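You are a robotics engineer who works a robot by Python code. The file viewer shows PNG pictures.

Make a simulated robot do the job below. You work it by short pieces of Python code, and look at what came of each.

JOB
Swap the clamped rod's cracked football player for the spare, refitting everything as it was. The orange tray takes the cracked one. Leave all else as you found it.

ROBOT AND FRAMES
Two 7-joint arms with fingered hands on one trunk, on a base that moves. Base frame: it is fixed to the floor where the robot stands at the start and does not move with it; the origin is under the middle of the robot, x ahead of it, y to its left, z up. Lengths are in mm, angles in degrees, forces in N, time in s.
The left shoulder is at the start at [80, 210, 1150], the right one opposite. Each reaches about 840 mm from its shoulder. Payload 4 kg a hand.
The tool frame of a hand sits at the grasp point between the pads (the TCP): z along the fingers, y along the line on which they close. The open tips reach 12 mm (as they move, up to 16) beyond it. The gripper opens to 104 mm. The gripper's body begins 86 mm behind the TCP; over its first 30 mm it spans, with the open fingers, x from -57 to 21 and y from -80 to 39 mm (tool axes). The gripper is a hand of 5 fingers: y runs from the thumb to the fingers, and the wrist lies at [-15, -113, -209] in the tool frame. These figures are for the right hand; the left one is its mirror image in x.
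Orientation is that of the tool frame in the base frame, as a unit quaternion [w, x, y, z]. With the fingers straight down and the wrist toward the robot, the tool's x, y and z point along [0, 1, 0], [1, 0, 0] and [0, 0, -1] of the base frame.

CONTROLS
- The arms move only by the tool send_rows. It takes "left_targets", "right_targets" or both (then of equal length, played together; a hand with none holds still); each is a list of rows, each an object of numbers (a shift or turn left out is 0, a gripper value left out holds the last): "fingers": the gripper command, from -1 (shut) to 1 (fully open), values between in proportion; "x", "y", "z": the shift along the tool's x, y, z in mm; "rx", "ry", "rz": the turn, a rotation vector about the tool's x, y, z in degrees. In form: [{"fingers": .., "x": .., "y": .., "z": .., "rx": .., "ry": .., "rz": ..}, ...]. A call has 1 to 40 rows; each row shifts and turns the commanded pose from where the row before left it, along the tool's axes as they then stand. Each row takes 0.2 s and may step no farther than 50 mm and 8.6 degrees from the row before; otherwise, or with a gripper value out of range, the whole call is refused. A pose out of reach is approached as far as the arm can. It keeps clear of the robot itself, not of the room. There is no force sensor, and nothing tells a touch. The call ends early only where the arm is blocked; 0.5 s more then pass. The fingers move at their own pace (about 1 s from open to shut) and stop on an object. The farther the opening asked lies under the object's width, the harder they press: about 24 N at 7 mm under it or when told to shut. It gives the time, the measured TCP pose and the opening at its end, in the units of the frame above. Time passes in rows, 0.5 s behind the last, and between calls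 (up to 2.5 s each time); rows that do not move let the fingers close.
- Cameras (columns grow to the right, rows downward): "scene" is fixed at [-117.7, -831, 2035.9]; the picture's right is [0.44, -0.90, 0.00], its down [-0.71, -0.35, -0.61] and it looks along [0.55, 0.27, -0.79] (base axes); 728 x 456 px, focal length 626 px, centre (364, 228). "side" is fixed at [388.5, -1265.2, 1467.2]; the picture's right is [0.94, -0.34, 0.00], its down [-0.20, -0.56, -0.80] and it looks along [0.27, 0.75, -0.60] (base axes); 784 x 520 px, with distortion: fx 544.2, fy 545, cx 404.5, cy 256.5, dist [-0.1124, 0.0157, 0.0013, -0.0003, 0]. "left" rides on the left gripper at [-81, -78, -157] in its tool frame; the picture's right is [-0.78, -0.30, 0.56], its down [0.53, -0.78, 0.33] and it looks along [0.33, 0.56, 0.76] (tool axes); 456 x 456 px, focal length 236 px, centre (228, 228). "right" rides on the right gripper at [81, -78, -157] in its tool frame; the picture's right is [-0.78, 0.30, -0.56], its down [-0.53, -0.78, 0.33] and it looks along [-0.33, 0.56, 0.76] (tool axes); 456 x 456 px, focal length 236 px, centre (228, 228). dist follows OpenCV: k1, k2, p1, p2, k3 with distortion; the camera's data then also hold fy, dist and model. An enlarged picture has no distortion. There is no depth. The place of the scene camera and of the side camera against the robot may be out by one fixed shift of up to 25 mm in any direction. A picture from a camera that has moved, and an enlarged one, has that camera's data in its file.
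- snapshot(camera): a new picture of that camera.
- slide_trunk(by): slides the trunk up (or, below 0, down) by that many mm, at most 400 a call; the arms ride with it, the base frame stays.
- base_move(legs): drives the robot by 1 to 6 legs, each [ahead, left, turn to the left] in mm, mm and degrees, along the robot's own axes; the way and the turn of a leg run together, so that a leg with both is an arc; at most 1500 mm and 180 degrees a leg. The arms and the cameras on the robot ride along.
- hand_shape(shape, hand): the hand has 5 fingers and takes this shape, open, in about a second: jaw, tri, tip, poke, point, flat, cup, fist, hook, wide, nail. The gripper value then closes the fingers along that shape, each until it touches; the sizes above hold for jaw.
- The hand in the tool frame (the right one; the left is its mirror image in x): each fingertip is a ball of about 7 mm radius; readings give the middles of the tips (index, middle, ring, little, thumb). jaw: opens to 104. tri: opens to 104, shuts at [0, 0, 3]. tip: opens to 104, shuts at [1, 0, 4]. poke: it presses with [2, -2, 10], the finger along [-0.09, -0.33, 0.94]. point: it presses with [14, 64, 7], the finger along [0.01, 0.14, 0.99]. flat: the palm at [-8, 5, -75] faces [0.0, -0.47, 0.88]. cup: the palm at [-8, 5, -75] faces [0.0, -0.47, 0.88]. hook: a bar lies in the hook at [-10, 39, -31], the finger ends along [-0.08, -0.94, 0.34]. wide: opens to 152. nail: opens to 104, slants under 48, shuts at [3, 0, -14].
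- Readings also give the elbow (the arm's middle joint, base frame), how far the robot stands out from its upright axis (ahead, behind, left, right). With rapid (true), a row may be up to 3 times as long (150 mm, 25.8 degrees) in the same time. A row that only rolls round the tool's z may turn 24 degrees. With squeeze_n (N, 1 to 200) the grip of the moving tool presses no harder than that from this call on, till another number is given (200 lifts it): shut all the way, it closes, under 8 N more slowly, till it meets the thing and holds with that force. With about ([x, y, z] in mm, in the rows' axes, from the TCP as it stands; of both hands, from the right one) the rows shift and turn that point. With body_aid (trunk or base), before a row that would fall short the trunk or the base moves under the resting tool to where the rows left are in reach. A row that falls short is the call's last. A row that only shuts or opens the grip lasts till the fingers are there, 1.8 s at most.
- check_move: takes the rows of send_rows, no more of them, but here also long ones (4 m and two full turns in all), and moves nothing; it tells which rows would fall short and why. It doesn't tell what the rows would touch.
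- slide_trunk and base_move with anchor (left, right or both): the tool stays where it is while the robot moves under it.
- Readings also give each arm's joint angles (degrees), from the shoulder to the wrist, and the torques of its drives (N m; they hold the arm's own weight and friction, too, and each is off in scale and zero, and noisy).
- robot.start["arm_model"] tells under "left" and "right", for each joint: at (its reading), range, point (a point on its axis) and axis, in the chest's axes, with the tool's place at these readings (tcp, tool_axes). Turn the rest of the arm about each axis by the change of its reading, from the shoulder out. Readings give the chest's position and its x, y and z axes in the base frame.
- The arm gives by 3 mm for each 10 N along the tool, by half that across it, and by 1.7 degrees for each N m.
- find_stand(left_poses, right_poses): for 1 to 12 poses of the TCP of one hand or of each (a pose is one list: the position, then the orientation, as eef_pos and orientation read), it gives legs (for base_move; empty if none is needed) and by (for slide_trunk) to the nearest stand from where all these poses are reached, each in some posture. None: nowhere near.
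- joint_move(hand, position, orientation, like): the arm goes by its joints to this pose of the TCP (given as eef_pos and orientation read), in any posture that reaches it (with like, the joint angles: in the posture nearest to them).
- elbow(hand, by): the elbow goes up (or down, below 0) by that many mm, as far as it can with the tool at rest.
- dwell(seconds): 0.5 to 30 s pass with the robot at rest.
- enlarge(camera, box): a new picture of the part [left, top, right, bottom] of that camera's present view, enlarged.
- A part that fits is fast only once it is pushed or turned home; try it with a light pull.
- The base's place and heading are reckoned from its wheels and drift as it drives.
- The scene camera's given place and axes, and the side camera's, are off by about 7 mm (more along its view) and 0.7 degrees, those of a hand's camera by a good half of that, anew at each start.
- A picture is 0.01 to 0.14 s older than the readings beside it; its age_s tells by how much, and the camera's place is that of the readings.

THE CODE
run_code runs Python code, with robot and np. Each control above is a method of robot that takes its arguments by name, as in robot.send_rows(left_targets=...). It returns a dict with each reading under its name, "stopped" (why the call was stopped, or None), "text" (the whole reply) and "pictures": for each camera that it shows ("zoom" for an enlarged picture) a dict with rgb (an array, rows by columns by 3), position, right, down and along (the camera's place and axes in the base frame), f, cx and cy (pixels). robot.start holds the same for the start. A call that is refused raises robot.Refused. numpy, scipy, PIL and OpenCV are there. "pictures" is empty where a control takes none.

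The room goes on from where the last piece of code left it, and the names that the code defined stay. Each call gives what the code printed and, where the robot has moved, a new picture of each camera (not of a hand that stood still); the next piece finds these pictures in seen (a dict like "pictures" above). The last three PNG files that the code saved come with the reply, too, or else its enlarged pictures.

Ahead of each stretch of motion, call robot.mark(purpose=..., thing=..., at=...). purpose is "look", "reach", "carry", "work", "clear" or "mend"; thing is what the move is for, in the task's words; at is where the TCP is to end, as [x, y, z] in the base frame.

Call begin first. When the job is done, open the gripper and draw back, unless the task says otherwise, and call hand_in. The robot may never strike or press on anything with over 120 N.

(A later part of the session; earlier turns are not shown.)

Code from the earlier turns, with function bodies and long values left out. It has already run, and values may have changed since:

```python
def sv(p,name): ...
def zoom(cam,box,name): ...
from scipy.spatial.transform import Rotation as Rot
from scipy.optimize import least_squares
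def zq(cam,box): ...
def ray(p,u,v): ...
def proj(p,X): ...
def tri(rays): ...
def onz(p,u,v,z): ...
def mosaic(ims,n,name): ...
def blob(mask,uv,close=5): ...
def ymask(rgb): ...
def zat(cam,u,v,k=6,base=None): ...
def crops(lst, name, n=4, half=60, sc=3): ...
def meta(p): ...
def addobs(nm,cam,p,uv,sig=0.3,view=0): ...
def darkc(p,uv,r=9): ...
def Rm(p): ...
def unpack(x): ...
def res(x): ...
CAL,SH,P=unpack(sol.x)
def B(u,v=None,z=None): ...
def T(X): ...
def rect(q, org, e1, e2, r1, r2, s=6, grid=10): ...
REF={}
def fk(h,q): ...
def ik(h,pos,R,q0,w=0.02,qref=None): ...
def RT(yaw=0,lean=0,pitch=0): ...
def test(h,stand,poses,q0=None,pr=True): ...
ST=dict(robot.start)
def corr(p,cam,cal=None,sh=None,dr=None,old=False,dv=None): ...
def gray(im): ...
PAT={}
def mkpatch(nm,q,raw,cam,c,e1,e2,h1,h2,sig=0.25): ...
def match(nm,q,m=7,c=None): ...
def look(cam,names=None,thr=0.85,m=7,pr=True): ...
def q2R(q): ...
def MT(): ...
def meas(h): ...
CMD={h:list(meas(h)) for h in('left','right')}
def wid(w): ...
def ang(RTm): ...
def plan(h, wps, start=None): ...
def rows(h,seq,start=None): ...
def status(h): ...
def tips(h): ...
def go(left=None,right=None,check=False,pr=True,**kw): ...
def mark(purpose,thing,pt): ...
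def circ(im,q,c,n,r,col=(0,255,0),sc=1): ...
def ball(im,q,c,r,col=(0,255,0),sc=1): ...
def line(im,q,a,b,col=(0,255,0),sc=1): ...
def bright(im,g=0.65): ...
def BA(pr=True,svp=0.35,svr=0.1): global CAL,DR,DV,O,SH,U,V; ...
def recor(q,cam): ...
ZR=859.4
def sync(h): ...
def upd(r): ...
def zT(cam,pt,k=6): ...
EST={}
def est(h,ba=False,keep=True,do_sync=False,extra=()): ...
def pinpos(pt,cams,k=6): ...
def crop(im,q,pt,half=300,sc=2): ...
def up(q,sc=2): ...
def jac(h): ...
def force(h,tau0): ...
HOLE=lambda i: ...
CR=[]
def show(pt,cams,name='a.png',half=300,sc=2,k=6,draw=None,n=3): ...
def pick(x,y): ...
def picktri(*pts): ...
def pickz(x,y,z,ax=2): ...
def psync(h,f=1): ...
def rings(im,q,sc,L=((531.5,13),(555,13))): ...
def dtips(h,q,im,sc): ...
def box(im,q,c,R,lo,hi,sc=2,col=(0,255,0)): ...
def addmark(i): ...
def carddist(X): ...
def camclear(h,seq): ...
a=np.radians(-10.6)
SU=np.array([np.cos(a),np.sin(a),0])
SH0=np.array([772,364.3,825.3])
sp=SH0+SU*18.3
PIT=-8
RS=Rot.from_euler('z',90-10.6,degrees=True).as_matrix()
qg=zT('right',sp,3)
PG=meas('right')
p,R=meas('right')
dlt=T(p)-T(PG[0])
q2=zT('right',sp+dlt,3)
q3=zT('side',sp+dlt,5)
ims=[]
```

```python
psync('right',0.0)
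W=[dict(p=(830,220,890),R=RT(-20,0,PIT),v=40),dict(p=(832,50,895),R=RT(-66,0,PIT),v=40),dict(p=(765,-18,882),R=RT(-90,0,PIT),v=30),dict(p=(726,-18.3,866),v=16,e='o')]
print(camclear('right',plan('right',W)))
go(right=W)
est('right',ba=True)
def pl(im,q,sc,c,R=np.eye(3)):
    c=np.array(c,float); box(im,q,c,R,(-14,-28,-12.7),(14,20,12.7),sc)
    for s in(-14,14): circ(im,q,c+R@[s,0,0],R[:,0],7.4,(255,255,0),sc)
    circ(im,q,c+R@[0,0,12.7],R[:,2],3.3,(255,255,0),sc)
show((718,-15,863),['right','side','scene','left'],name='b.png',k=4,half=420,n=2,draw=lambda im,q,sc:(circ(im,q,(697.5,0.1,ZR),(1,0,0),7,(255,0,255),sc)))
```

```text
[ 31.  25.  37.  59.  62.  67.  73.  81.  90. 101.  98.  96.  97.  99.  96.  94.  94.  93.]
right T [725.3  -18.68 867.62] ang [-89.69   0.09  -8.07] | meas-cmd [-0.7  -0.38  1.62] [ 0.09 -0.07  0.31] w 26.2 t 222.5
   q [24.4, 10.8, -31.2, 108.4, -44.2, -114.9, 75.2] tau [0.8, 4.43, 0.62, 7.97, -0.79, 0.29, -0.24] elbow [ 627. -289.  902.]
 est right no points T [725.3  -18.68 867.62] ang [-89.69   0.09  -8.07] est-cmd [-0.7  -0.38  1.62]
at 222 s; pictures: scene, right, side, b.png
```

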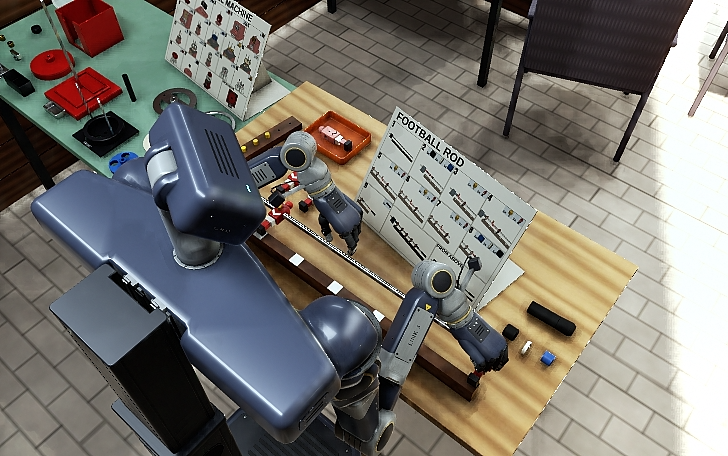

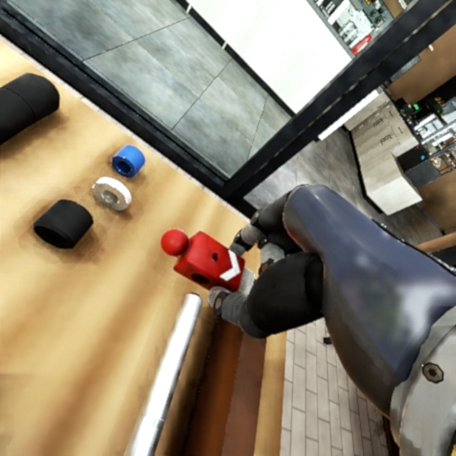

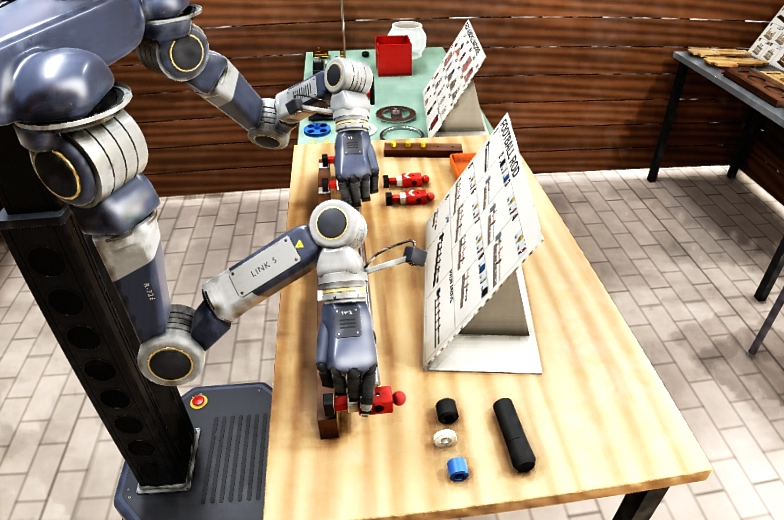

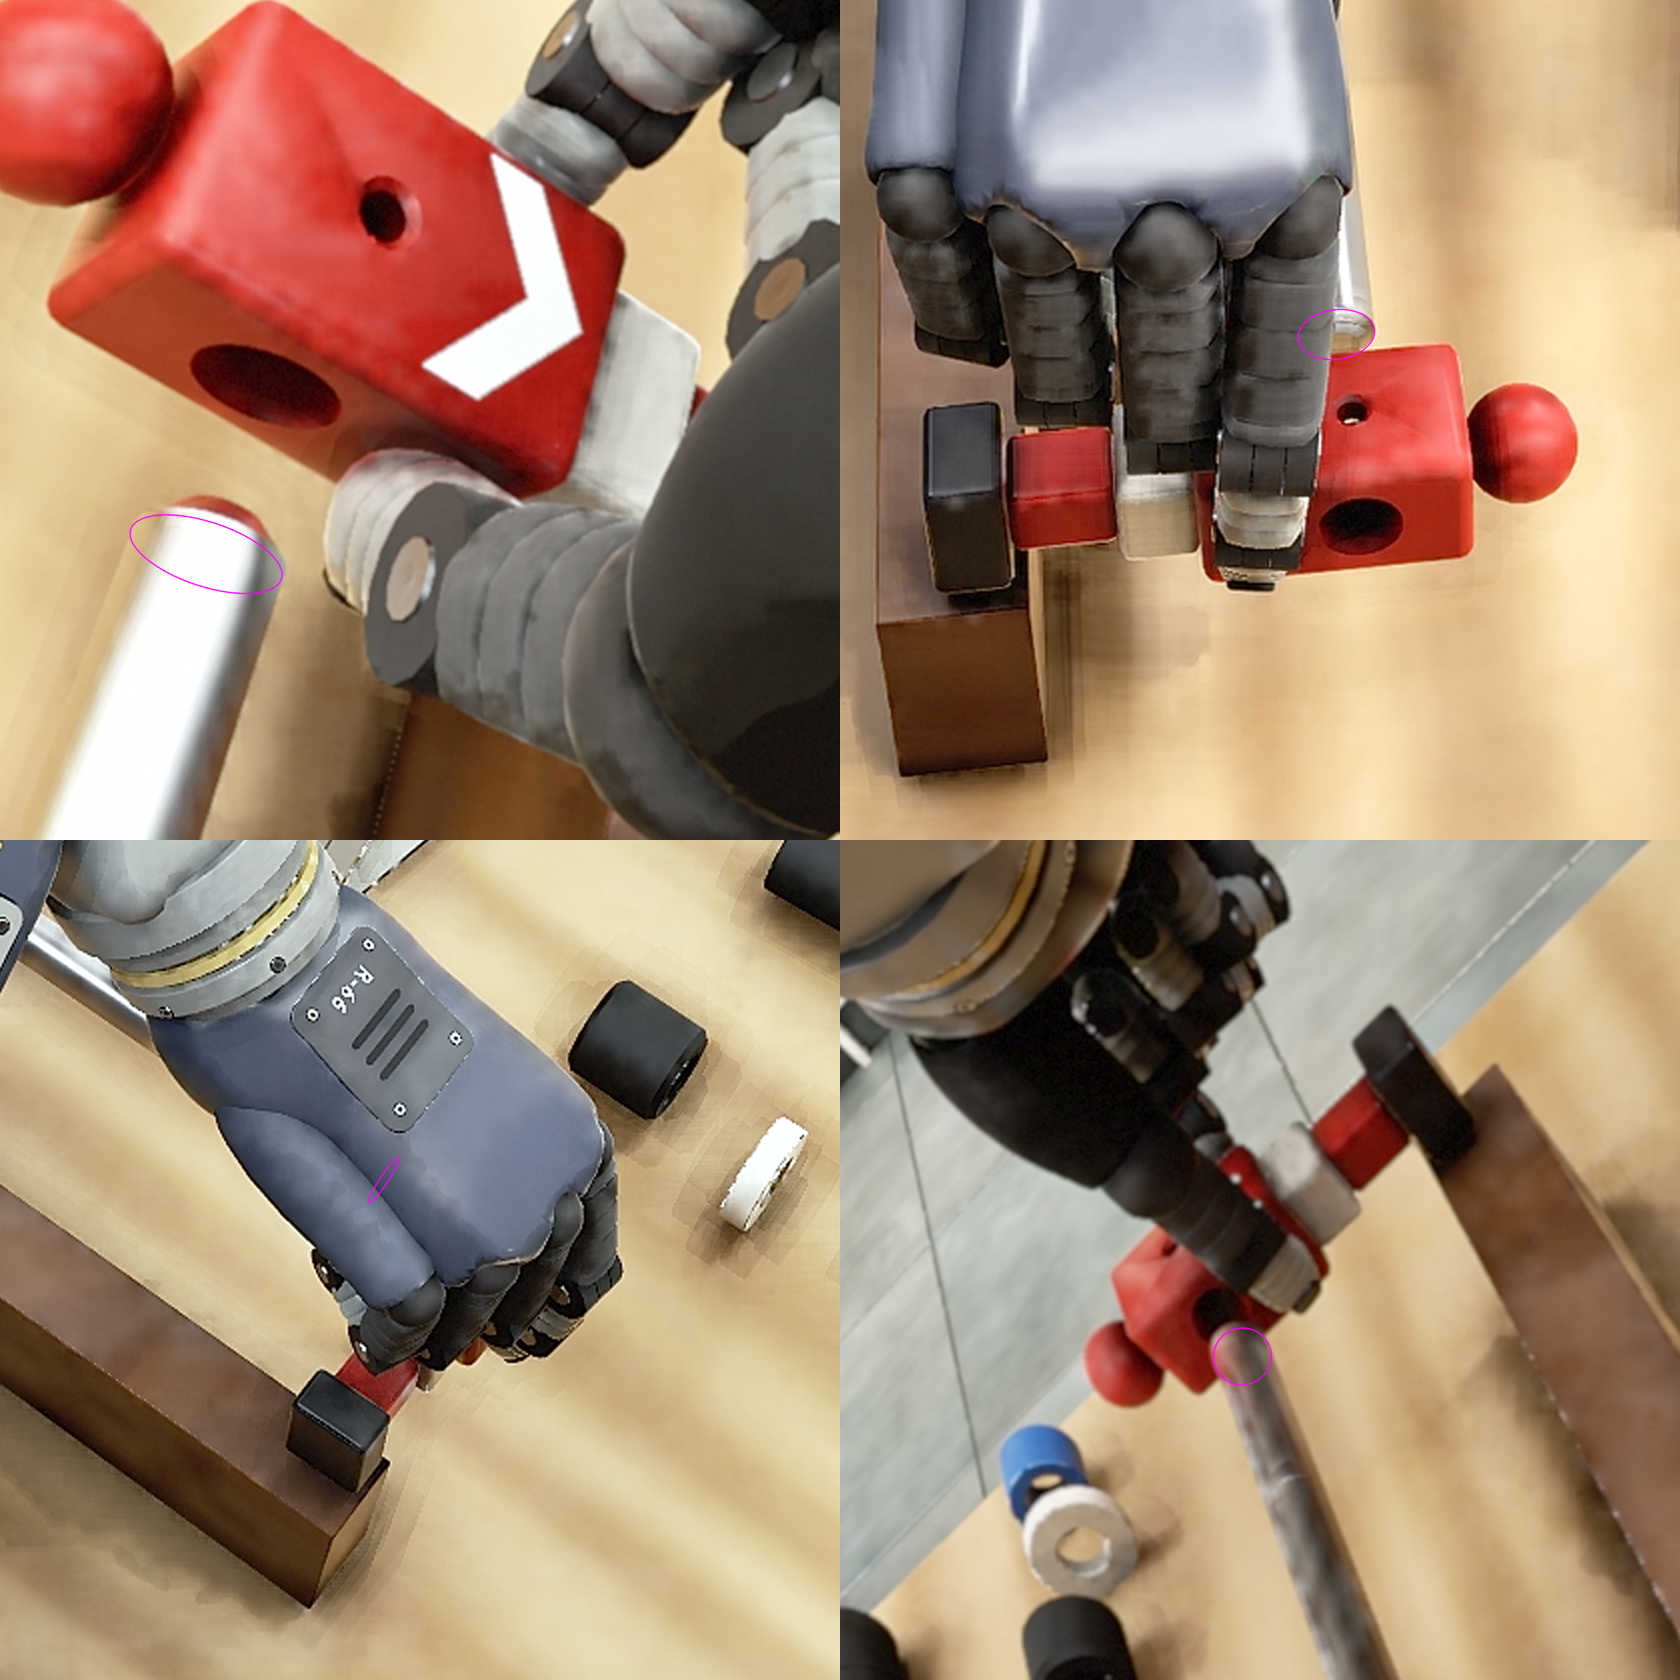

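```python
MP=dict(hole=(0,0,12.9),bin=(-14,0,0),bout=(14,0,0),head=(0,29,0),cA=(12.1,-8.2,13),cB=(12.1,-14.8,13),cT=(0,-23.2,13),cI=(0,-16.3,13),cC=(-12.1,-8.2,13),cD=(-12.1,-14.8,13),foot=(0,-67.3,15))
def fitpl(picks,c0,free=('foot','head')):
    rs=[(n,pick(x,y)) for n,x,y in picks]
    def f(x):
        R=Rot.from_rotvec(np.radians(x[3:6])).as_matrix(); r=[]
        for n,(o,d) in rs:
            m=np.array(MP[n],float)
            if n=='foot': m=m+[0,x[6],x[7]]
            if n=='head': m=m+[0,x[8],0]
            X=B(x[:3]+R@m); r+=list(np.cross(X-o,d))
        return np.concatenate([r,x[6:]*0.3])
    s=least_squares(f,np.concatenate([c0,np.zeros(6)]),loss='soft_l1',f_scale=0.4)
    e=np.linalg.norm(s.fun[:-3].reshape(-1,3),axis=1); R=Rot.from_rotvec(np.radians(s.x[3:6])).as_matrix()
    print('centre',s.x[:3],'rot(u,v,z)',s.x[3:6],'extra',s.x[6:],'entry',s.x[:3]+R@[-14,0,0]); print('  res',{n+str(i):round(float(k),2) for i,((n,_),k) in enumerate(zip(rs,e))})
    return s.x[:3],R
c,Rp=fitpl([('hole',390,213),('bin',266,386),('cA',491,152),('cB',543,182),('cT',583,332),('cI',527,299),('cC',422,366),('cD',477,400),('head',73,103),
 ('hole',1353,410),('bout',1362,527),('head',1523,442),('foot',962,450),('foot',337,1407),('head',1124,1364)],np.array([726,0,864.]))
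```

```text
centre [728.12   1.11 863.02] rot(u,v,z) [ 0.6  -1.82 -1.06] extra [-0.91 -3.38 -0.15] entry [714.13   1.37 862.58]
  res {'hole0': 0.24, 'bin1': 0.92, 'cA2': 0.26, 'cB3': 0.78, 'cT4': 0.58, 'cI5': 0.33, 'cC6': 0.12, 'cD7': 0.19, 'head8': 0.94, 'hole9': 0.16, 'bout10': 0.96, 'head11': 0.99, 'foot12': 0.23, 'foot13': 1.25, 'head14': 0.17}
at 222 s; pictures: none, as the robot has not moved
```

```python
def pl(im,q,sc,c,R=np.eye(3)):
    c=np.array(c,float); box(im,q,c,R,(-14,-28,-13),(14,20,13),sc); box(im,q,c,R,(-10,-74,-13),(10,-61,13),sc)
    for s in(-14,14): circ(im,q,c+R@[s,0,0],R[:,0],7.4,(255,255,0),sc)
    circ(im,q,c+R@[0,0,13],R[:,2],3.3,(255,255,0),sc); ball(im,q,c+R@[0,29,0],9.5,(255,255,0),sc)
ims=[]
for q,x0,y0,sc,W_,n in CR:
    im=up(q); pl(im,q,2,c,Rp); ims.append(crop(im,q,(718,-15,863),420))
ims[2]=None
q=recor(REF['p4','side'],'side'); im=up(q); pl(im,q,2,(360,0,859.1)); ims[2]=crop(im,q,(360,-15,860),420)
mosaic(ims,2,'c.png')
```

```text
at 222 s; pictures: c.png
```

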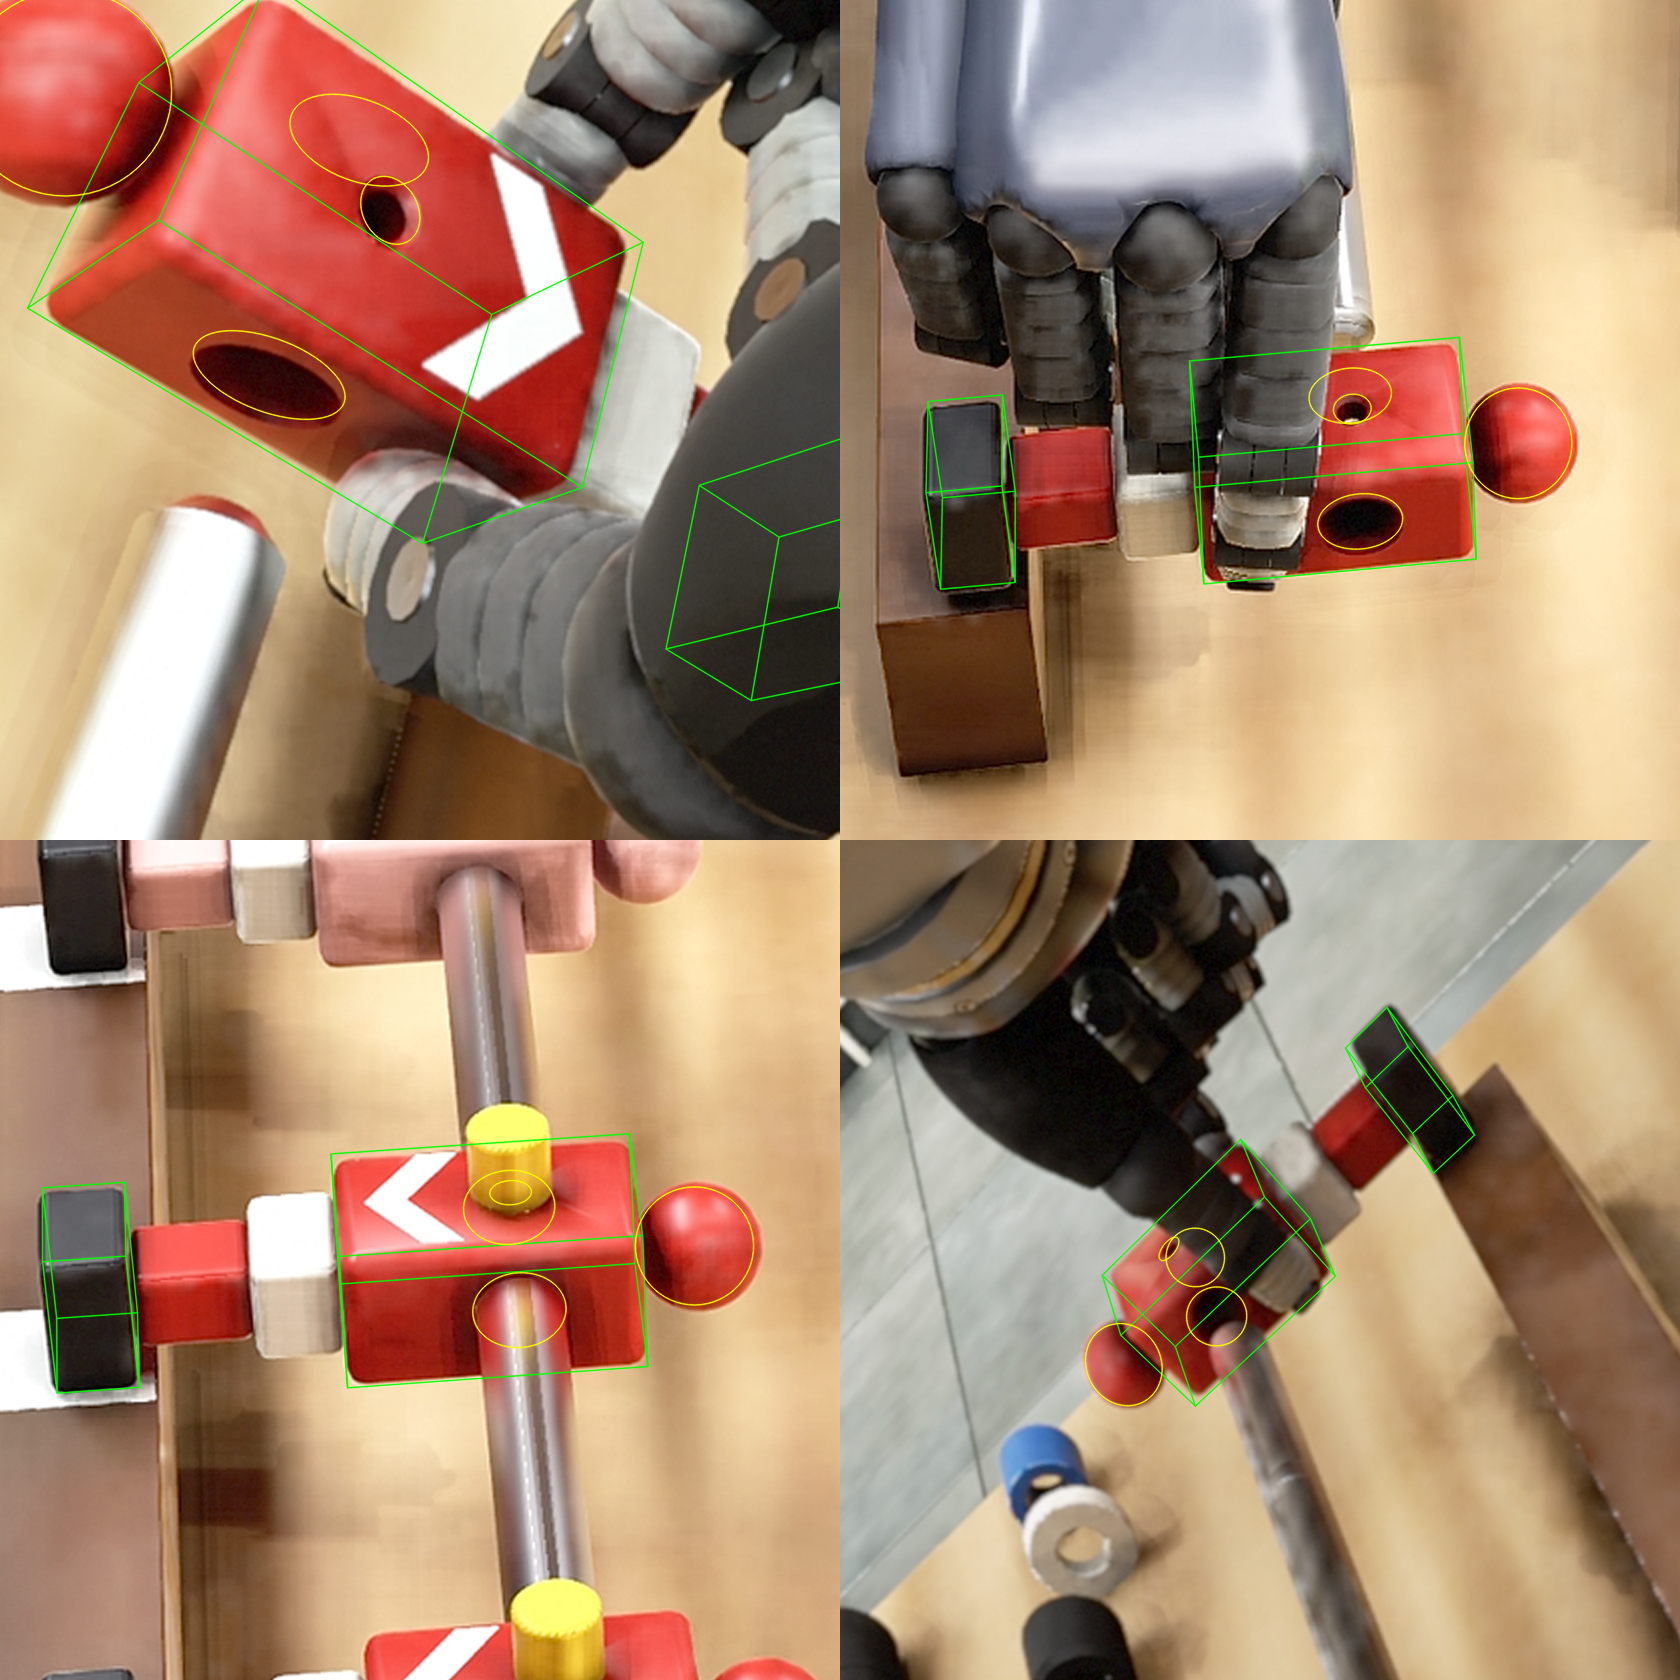

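```python
MP.update(bin=(-15,0,0),bout=(15,0,0),foot=(0,-67.8,12.8),head=(0,29.2,0))
def pl(im,q,sc,c,R=np.eye(3)):
    c=np.array(c,float); box(im,q,c,R,(-15,-28,-13),(15,20,13),sc); box(im,q,c,R,(-10,-74,-13),(10,-61,13),sc)
    for s in(-15,15): circ(im,q,c+R@[s,0,0],R[:,0],7.4,(255,255,0),sc)
    circ(im,q,c+R@[0,0,13],R[:,2],3.3,(255,255,0),sc); ball(im,q,c+R@[0,29.2,0],10,(255,255,0),sc)
c,Rp=fitpl([('hole',390,213),('bin',266,386),('cA',491,152),('cB',543,182),('cT',583,332),('cI',527,299),('cC',422,366),('cD',477,400),('head',73,103),
 ('hole',1353,410),('bout',1362,527),('head',1523,442),('foot',962,450),('foot',337,1407),('head',1124,1364)],np.array([726,0,864.]))
def align(h,c,Rp,ctarget,Rt=np.eye(3),gain=1.0):
    # new commanded pose (table frame) that takes the held part from (c,Rp) to (ctarget,Rt)
    p,R=T(CMD[h][0]),MT().T@CMD[h][1]; pm=T(meas(h)[0])
    dR=Rot.from_rotvec(Rot.from_matrix(Rt@Rp.T).as_rotvec()*gain).as_matrix()
    return p+(np.array(ctarget)+dR@(pm-c)-pm),dR@R
pn,Rn=align('right',c,Rp,(717.5,0.1,859.6),Rot.from_euler('x',-0.5,degrees=True).as_matrix(),0.8); print(pn,ang(Rn))
W=[dict(p=pn,R=Rn,n=3)]
go(right=W+[dict(d=(-40,0,0),n=4)],check=True)
```

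```text
centre [728.13   1.15 863.17] rot(u,v,z) [ 0.43 -2.02 -1.11] extra [-0.49 -1.64 -0.36] entry [714.14   1.42 862.67]
  res {'hole0': 0.3, 'bin1': 0.12, 'cA2': 0.2, 'cB3': 0.7, 'cT4': 0.5, 'cI5': 0.3, 'cC6': 0.15, 'cD7': 0.19, 'head8': 0.99, 'hole9': 0.24, 'bout10': 0.33, 'head11': 0.97, 'foot12': 0.22, 'foot13': 1.17, 'head14': 0.1}
[715.8  -19.33 862.77] [-89.11  -0.73  -6.38]
7 rows every row is in reach
right fingertips at the last pose, as now bent (base frame): [[514.0, -776.0, 863.0], [510.0, -747.0, 922.0], [495.0, -740.0, 929.0], [484.0, -737.0, 934.0], [521.0, -738.0, 858.0]]
at 222 s; pictures: scene, side
```

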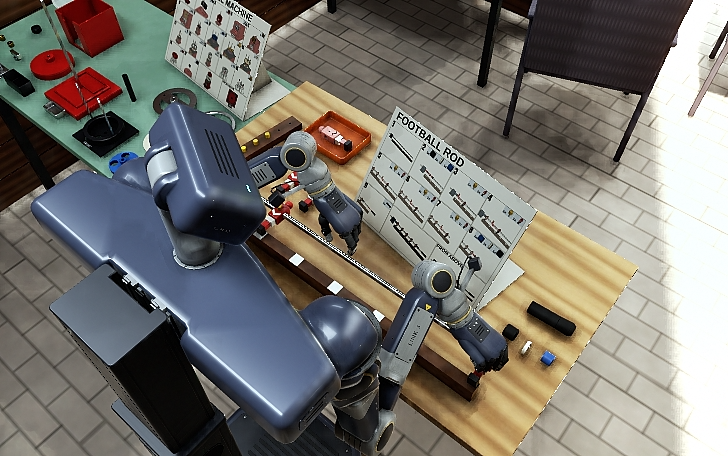

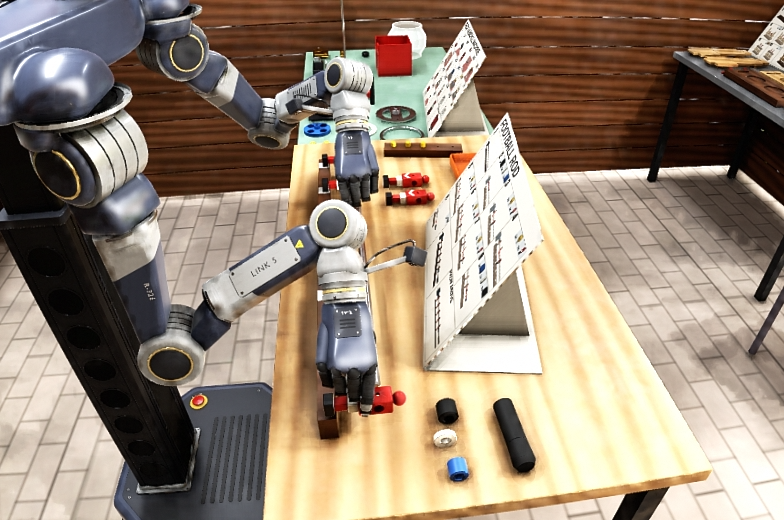

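```python
go(right=W); TAU0=ST['right_joint torques']
show((712,-8,861),['right','side','left'],name='b.png',k=5,half=330,n=3,draw=lambda im,q,sc:(pl(im,q,sc,(717.5,0.1,859.5)),circ(im,q,(697.5,0.1,ZR),(1,0,0),7,(255,0,255),sc)))
```

```text
right T [715.38 -18.4  862.82] ang [-88.93  -0.94  -6.44] | meas-cmd [-0.42  0.93  0.05] [-0.21 -0.07  0.18] w 26.2 t 223.5
   q [16.3, 10.5, -23.2, 108.2, -44.2, -115.2, 74.0] tau [0.85, 5.12, 0.32, 8.66, -0.82, 0.22, -0.31] elbow [ 619. -288.  898.]
at 224 s; pictures: scene, right, side, b.png
```

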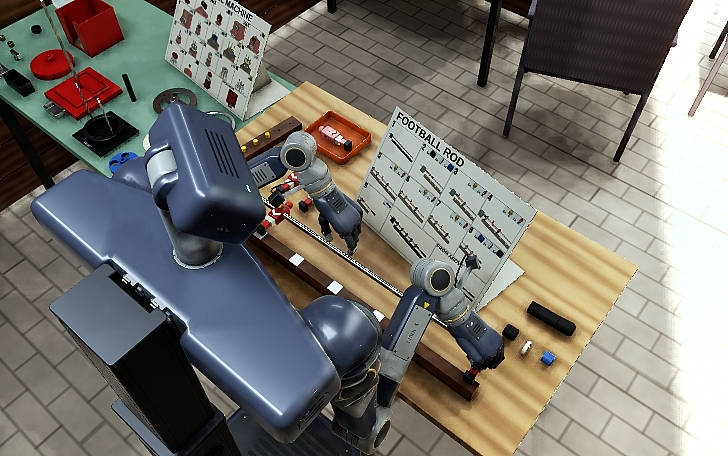

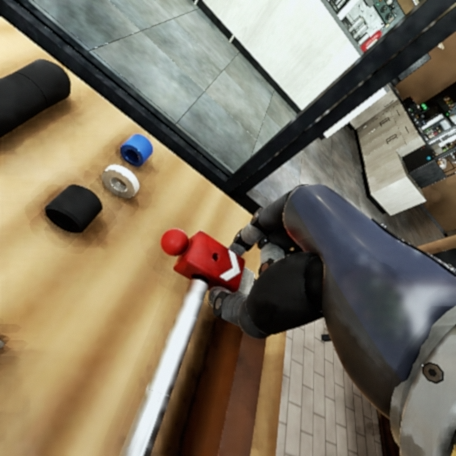

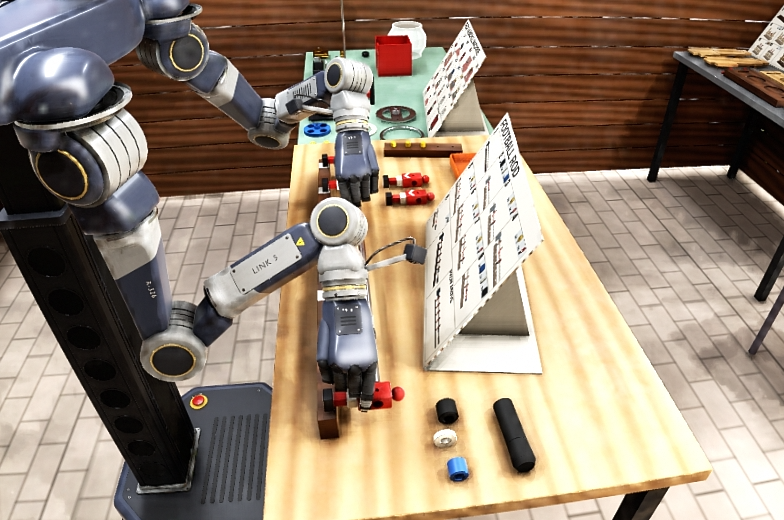

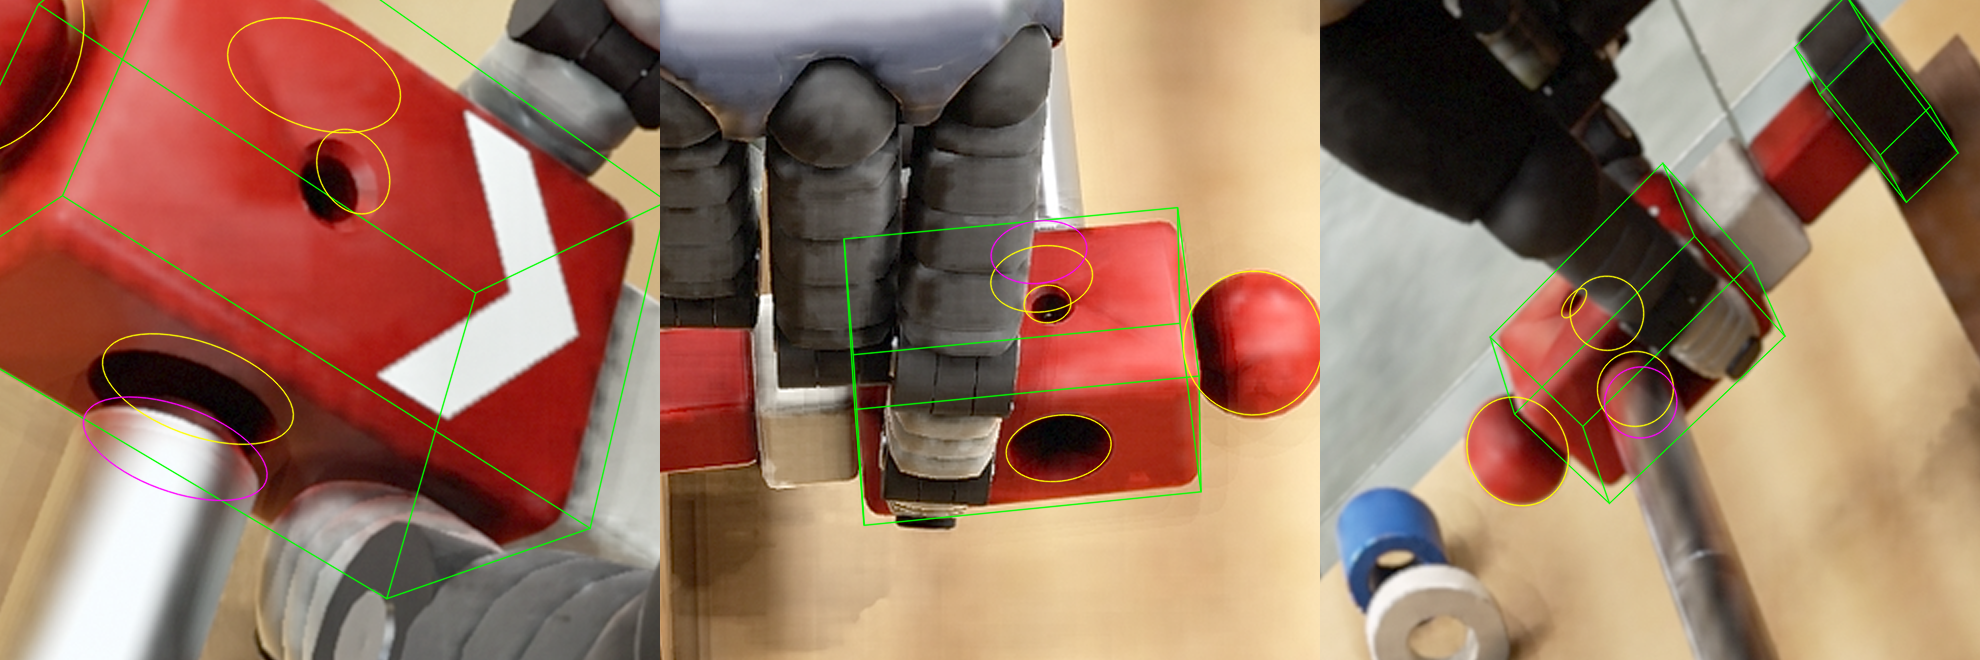

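```python
mark('work','spare player',(672,-19,862.8))
go(right=[dict(d=(-14,0,0),v=2.8)]); F=force('right',TAU0); print(F)
show((703,-8,861),['right','side','left'],name='b.png',k=5,half=330,n=3,draw=lambda im,q,sc:(pl(im,q,sc,(703.5,0.1,859.3))))
```

```text
right T [702.11 -20.02 862.52] ang [-88.93  -0.94  -6.44] | meas-cmd [ 0.3  -0.7  -0.25] [-0.21 -0.07  0.18] w 26.1 t 224.9
   q [-0.8, 10.0, -7.3, 108.0, -47.5, -115.2, 74.0] tau [0.57, 5.09, 0.32, 7.74, -0.61, 0.08, -0.32] elbow [ 603. -289.  902.]
[-0.33  0.06 -1.57]
at 225 s; pictures: scene, right, side, b.png
```

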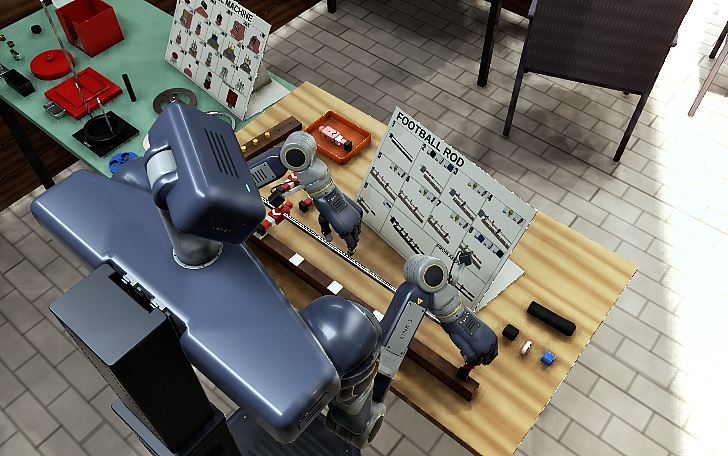

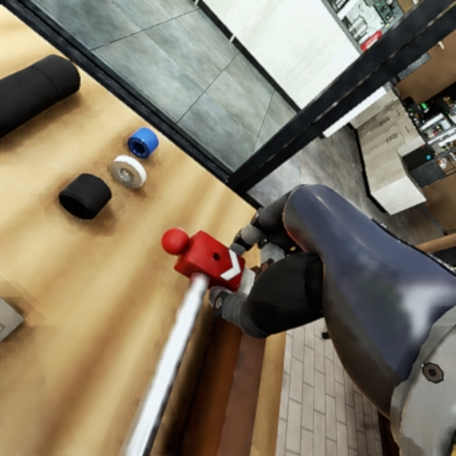

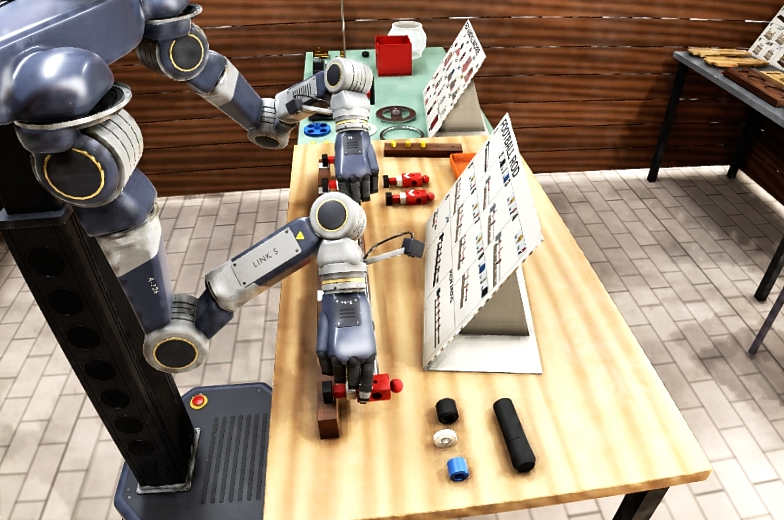

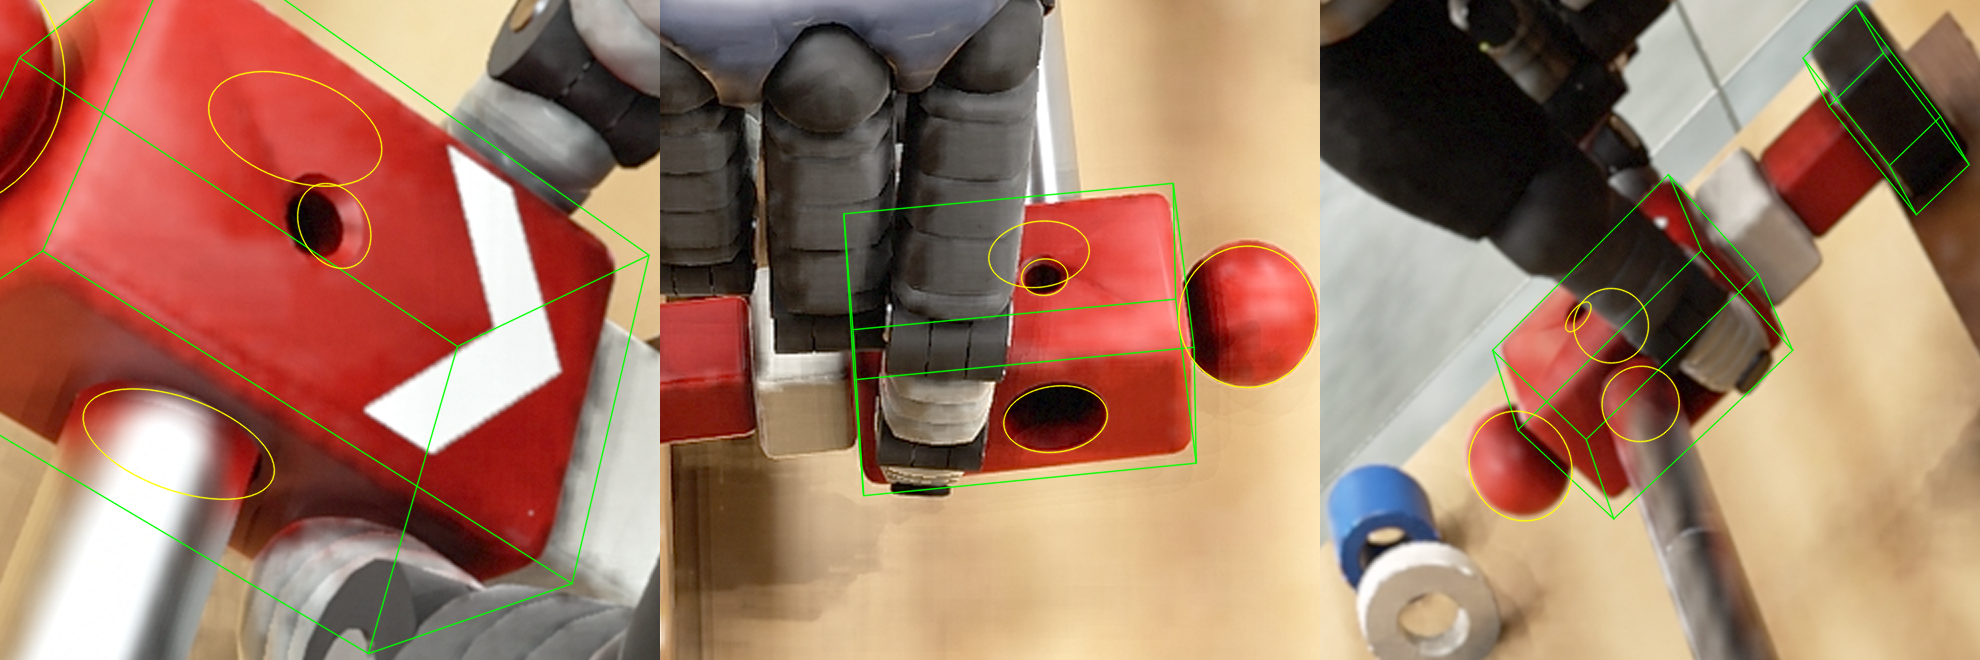

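```python
go(right=[dict(d=(-30,0,-0.2),v=6)]); print(force('right',TAU0))
mark('clear','spare player',(845,-160,950))
go(right=[dict(w=26,n=1),dict(w=44,n=3),dict(d=(0,-1,40),v=18),dict(p=(730,-50,935),R=RT(-62,0,-4),v=35),dict(p=(845,-160,950),R=RT(0),v=35,e='o')])
def findpl(pt,cams,yaw=0,m=7,z=None):
    # chevron of a player whose bore centre is near pt; returns the bore centre on the given height
    a=np.radians(yaw); e1=np.array([np.cos(a),np.sin(a),0]); e2=np.array([-np.sin(a),np.cos(a),0])
    PAT['tmp']=dict(PAT['chev4'],e1=e1,e2=e2); off=T(P['chev4'])-T(P['pin4']); cc=np.array(pt,float)+e1*off[0]+e2*off[1]+[0,0,13.1]; rs=[];out={}
    for cam in cams:
        q=zT(cam,cc,6 if cam in('scene','side') else 4); s,uv,d=match('tmp',q,m,cc)
        if s>0.8: rs.append(ray(q,*uv)); out[cam]=np.array(pt,float)+e1*d[0]+e2*d[1]; print(' ',cam,round(s,2),out[cam])
        else: print(' ',cam,'no match',round(s,2))
    del PAT['tmp']
    if len(rs)>1:
        X,e=tri(rs); out['tri']=T(X)-(cc-pt); print('  tri',out['tri'],np.round(e,2))
    return out
o=findpl((674,0,859),['scene','side','left'])
show((674,-15,861),['scene','side'],name='b.png',k=5,half=330,n=2,draw=lambda im,q,sc:(pl(im,q,sc,o['side'])))
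```

```text
right T [670.96 -18.89 861.82] ang [-89.04  -0.93  -6.55] | meas-cmd [-0.85  0.44 -0.75] [-0.19 -0.18  0.07] w 26.1 t 226.5
   q [-32.3, 11.4, 21.4, 107.0, -53.5, -115.3, 74.6] tau [-0.48, 4.12, 0.18, 6.96, -0.62, 0.09, -0.35] elbow [ 574. -294.  905.]
[-0.48  0.02 -3.58]
right T [ 846.68 -159.84  949.22] ang [ 0.22  0.02 -0.16] | meas-cmd [ 1.68  0.16 -0.78] [0.16 0.02 0.22] w 44.8 t 233.9
   q [19.4, 84.6, 96.1, 119.7, -56.8, -115.4, -134.9] tau [0.36, 9.5, -2.57, 2.44, 0.46, -0.41, -0.24] elbow [ 684.  -33. 1170.]
  scene no match 0.69
  side 0.97 [673.   -0.4 859. ]
  left 0.95 [678.61   1.09 859.  ]
  tri [674.65  -0.06 860.98] [0.36 0.36]
at 234 s; pictures: scene, right, side, b.png
```

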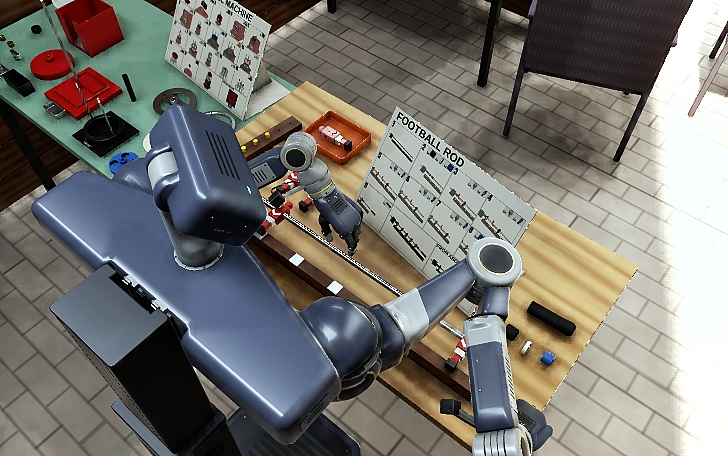

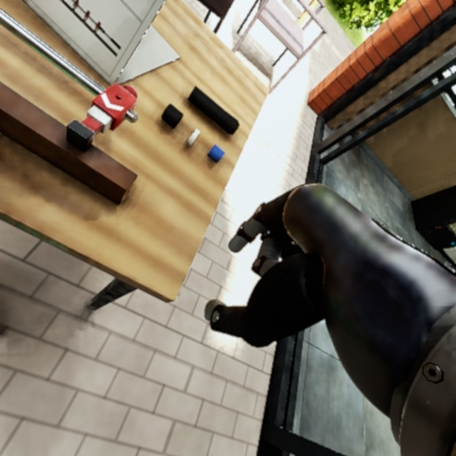

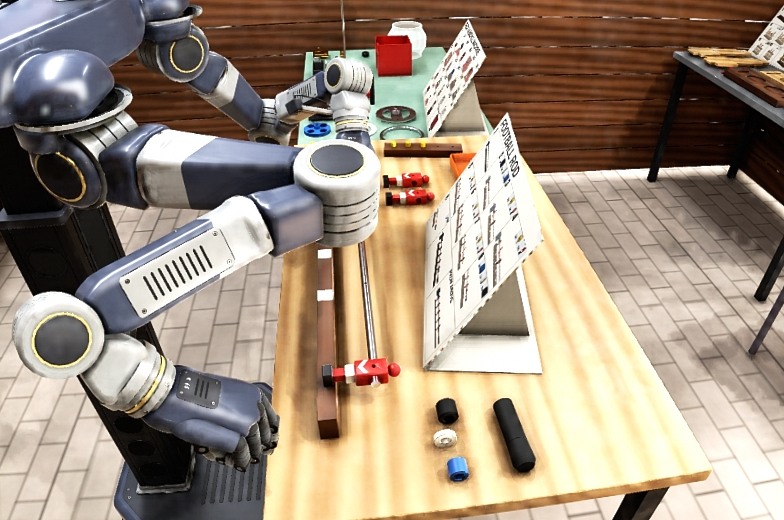

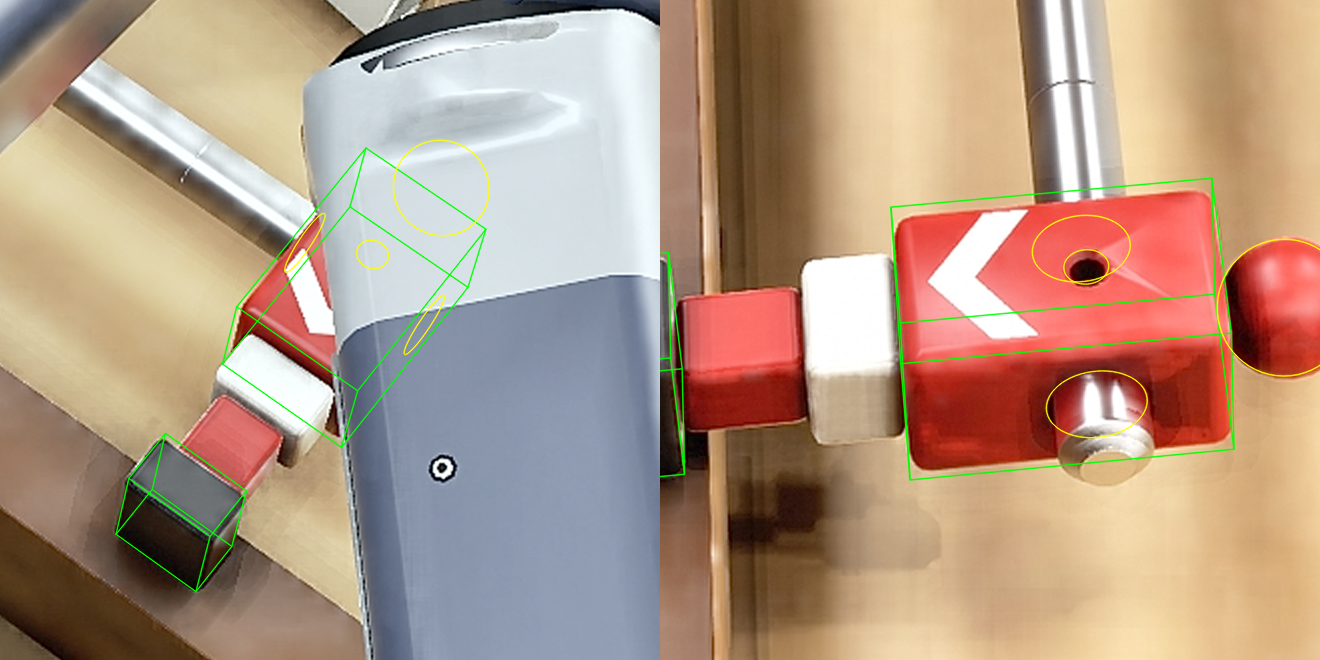

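```python
def chest(): return np.array(ST['chest position']),np.array(ST['chest axes']).T
def ikT(h,p,R,q0):
    cp,C=chest(); return ik(h,C.T@(B(p)-cp),C.T@MT()@R,np.array(q0,float))
def fkT(h,q):
    cp,C=chest(); p,R,pts=fk(h,q); return T(cp+C@p),MT().T@C@R,T(cp+pts@C.T)
qn=np.array(ST['right_joint angles'])
for tgt,yaw in[((850,200,925),0),((850,-60,960),0),((880,-80,980),-20),((845,-94,1084),0)]:
    q1,e=ikT('right',tgt,RT(yaw),[70,45,-35,100,55,-100,-15]); print(tgt,yaw,np.round(q1),round(e,1))
    for s in np.linspace(0,1,7):
        p,R,pts=fkT('right',qn+(q1-qn)*s); print('   tcp',np.round(p),'elbow',np.round(pts[3]),'wrist',np.round(pts[5]))
```

```text
(850, 200, 925) 0 [ 54.  59. -45.  63.  48. -72. -14.] 0.0
   tcp [ 845. -161.  952.] elbow [ 681.  -34. 1171.] wrist [ 860. -276. 1161.]
   tcp [ 990. -152. 1048.] elbow [ 709.  -48. 1141.] wrist [ 900. -257. 1242.]
   tcp [1056.  -90. 1166.] elbow [ 736.  -69. 1112.] wrist [ 910. -206. 1315.]
   tcp [1047.   19. 1229.] elbow [ 761.  -95. 1086.] wrist [ 901. -125. 1350.]
   tcp [ 991.  133. 1196.] elbow [ 782. -125. 1063.] wrist [ 885.  -32. 1330.]
   tcp [ 918.  201. 1079.] elbow [ 799. -157. 1044.] wrist [ 871.   46. 1254.]
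   tcp [850. 200. 925.] elbow [ 811. -190. 1029.] wrist [ 865.   87. 1134.]
(850, -60, 960) 0 [  84.   32.  -28.  111.   47. -107.  -28.] 0.0
   tcp [ 845. -161.  952.] elbow [ 681.  -34. 1171.] wrist [ 860. -276. 1161.]
   tcp [ 959. -214. 1019.] elbow [ 729.  -63. 1119.] wrist [ 872. -307. 1221.]
   tcp [1019. -232. 1097.] elbow [ 766. -107. 1070.] wrist [ 870. -308. 1268.]
   tcp [1035. -201. 1139.] elbow [ 786. -161. 1026.] wrist [ 868. -282. 1288.]
   tcp [1016. -141. 1117.] elbow [ 789. -219.  988.] wrist [ 871. -244. 1276.]
   tcp [ 956.  -88. 1043.] elbow [ 774. -272.  957.] wrist [ 873. -205. 1233.]
   tcp [850. -60. 960.] elbow [ 744. -316.  934.] wrist [ 865. -173. 1169.]
(880, -80, 980) -20 [  81.   33.  -22.  115.   36. -109.  -16.] 0.0
   tcp [ 845. -161.  952.] elbow [ 681.  -34. 1171.] wrist [ 860. -276. 1161.]
   tcp [ 948. -216. 1012.] elbow [ 727.  -62. 1120.] wrist [ 869. -308. 1217.]
   tcp [1006. -240. 1083.] elbow [ 763. -104. 1071.] wrist [ 865. -312. 1262.]
   tcp [1025. -221. 1126.] elbow [ 783. -156. 1027.] wrist [ 861. -292. 1284.]
   tcp [1014. -170. 1117.] elbow [ 787. -211.  990.] wrist [ 861. -258. 1277.]
   tcp [ 967. -117. 1057.] elbow [ 773. -264.  959.] wrist [ 861. -222. 1243.]
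   tcp [880. -80. 980.] elbow [ 745. -308.  935.] wrist [ 855. -192. 1189.]
(845, -94, 1084) 0 [ 100.   63.  -40.  112.   80. -107.   -5.] 0.0
   tcp [ 845. -161.  952.] elbow [ 681.  -34. 1171.] wrist [ 860. -276. 1161.]
   tcp [ 984. -207. 1066.] elbow [ 745.  -64. 1145.] wrist [ 869. -321. 1242.]
   tcp [1036. -228. 1205.] elbow [ 799. -111. 1120.] wrist [ 853. -336. 1312.]
   tcp [1023. -190. 1295.] elbow [ 840. -172. 1097.] wrist [ 833. -319. 1359.]
   tcp [ 982. -121. 1287.] elbow [ 863. -241. 1077.] wrist [ 825. -280. 1373.]
   tcp [ 926.  -79. 1195.] elbow [ 868. -313. 1061.] wrist [ 837. -237. 1350.]
   tcp [ 845.  -94. 1084.] elbow [ 854. -381. 1048.] wrist [ 860. -207. 1293.]
at 234 s; pictures: none, as the robot has not moved
```

```python
tgt=(875,-90,980); Rt=RT(-15)
q1,e=ikT('right',tgt,Rt,[81,33,-22,115,36,-109,-16]); print(np.round(q1),e)
mark('mend','right elbow out of the way',tgt)
qq=Rot.from_matrix(MT()@Rt).as_quat()
r=upd(robot.joint_move(hand='right',position=[float(x) for x in B(tgt)],orientation=[float(qq[3]),float(qq[0]),float(qq[1]),float(qq[2])],like=[float(x) for x in q1]))
CMD['right']=[B(tgt),MT()@Rt]; status('right')
o=findpl((674,0,859),['scene','side'])
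```

```text
[  84.   32.  -22.  115.   41. -111.  -20.] 0.0008490965060656461
right T [875.53 -89.06 980.82] ang [-15.18  -0.02  -0.26] | meas-cmd [0.53 0.94 0.82] [ 0.24 -0.09 -0.18] w 44.8 t 239.2
   q [103.5, 39.7, -46.4, 116.2, 52.3, -100.9, -10.4] tau [-0.1, 7.43, 2.43, 5.47, 0.19, 0.57, -0.3] elbow [ 774. -375.  958.]
  scene 0.98 [672.95  -0.34 859.  ]
  side 0.97 [673.02  -0.4  859.  ]
  tri [672.97  -0.37 858.98] [0.04 0.04]
at 239 s; pictures: scene, right, side, 1131_zoom.png, 1132_zoom.png
```

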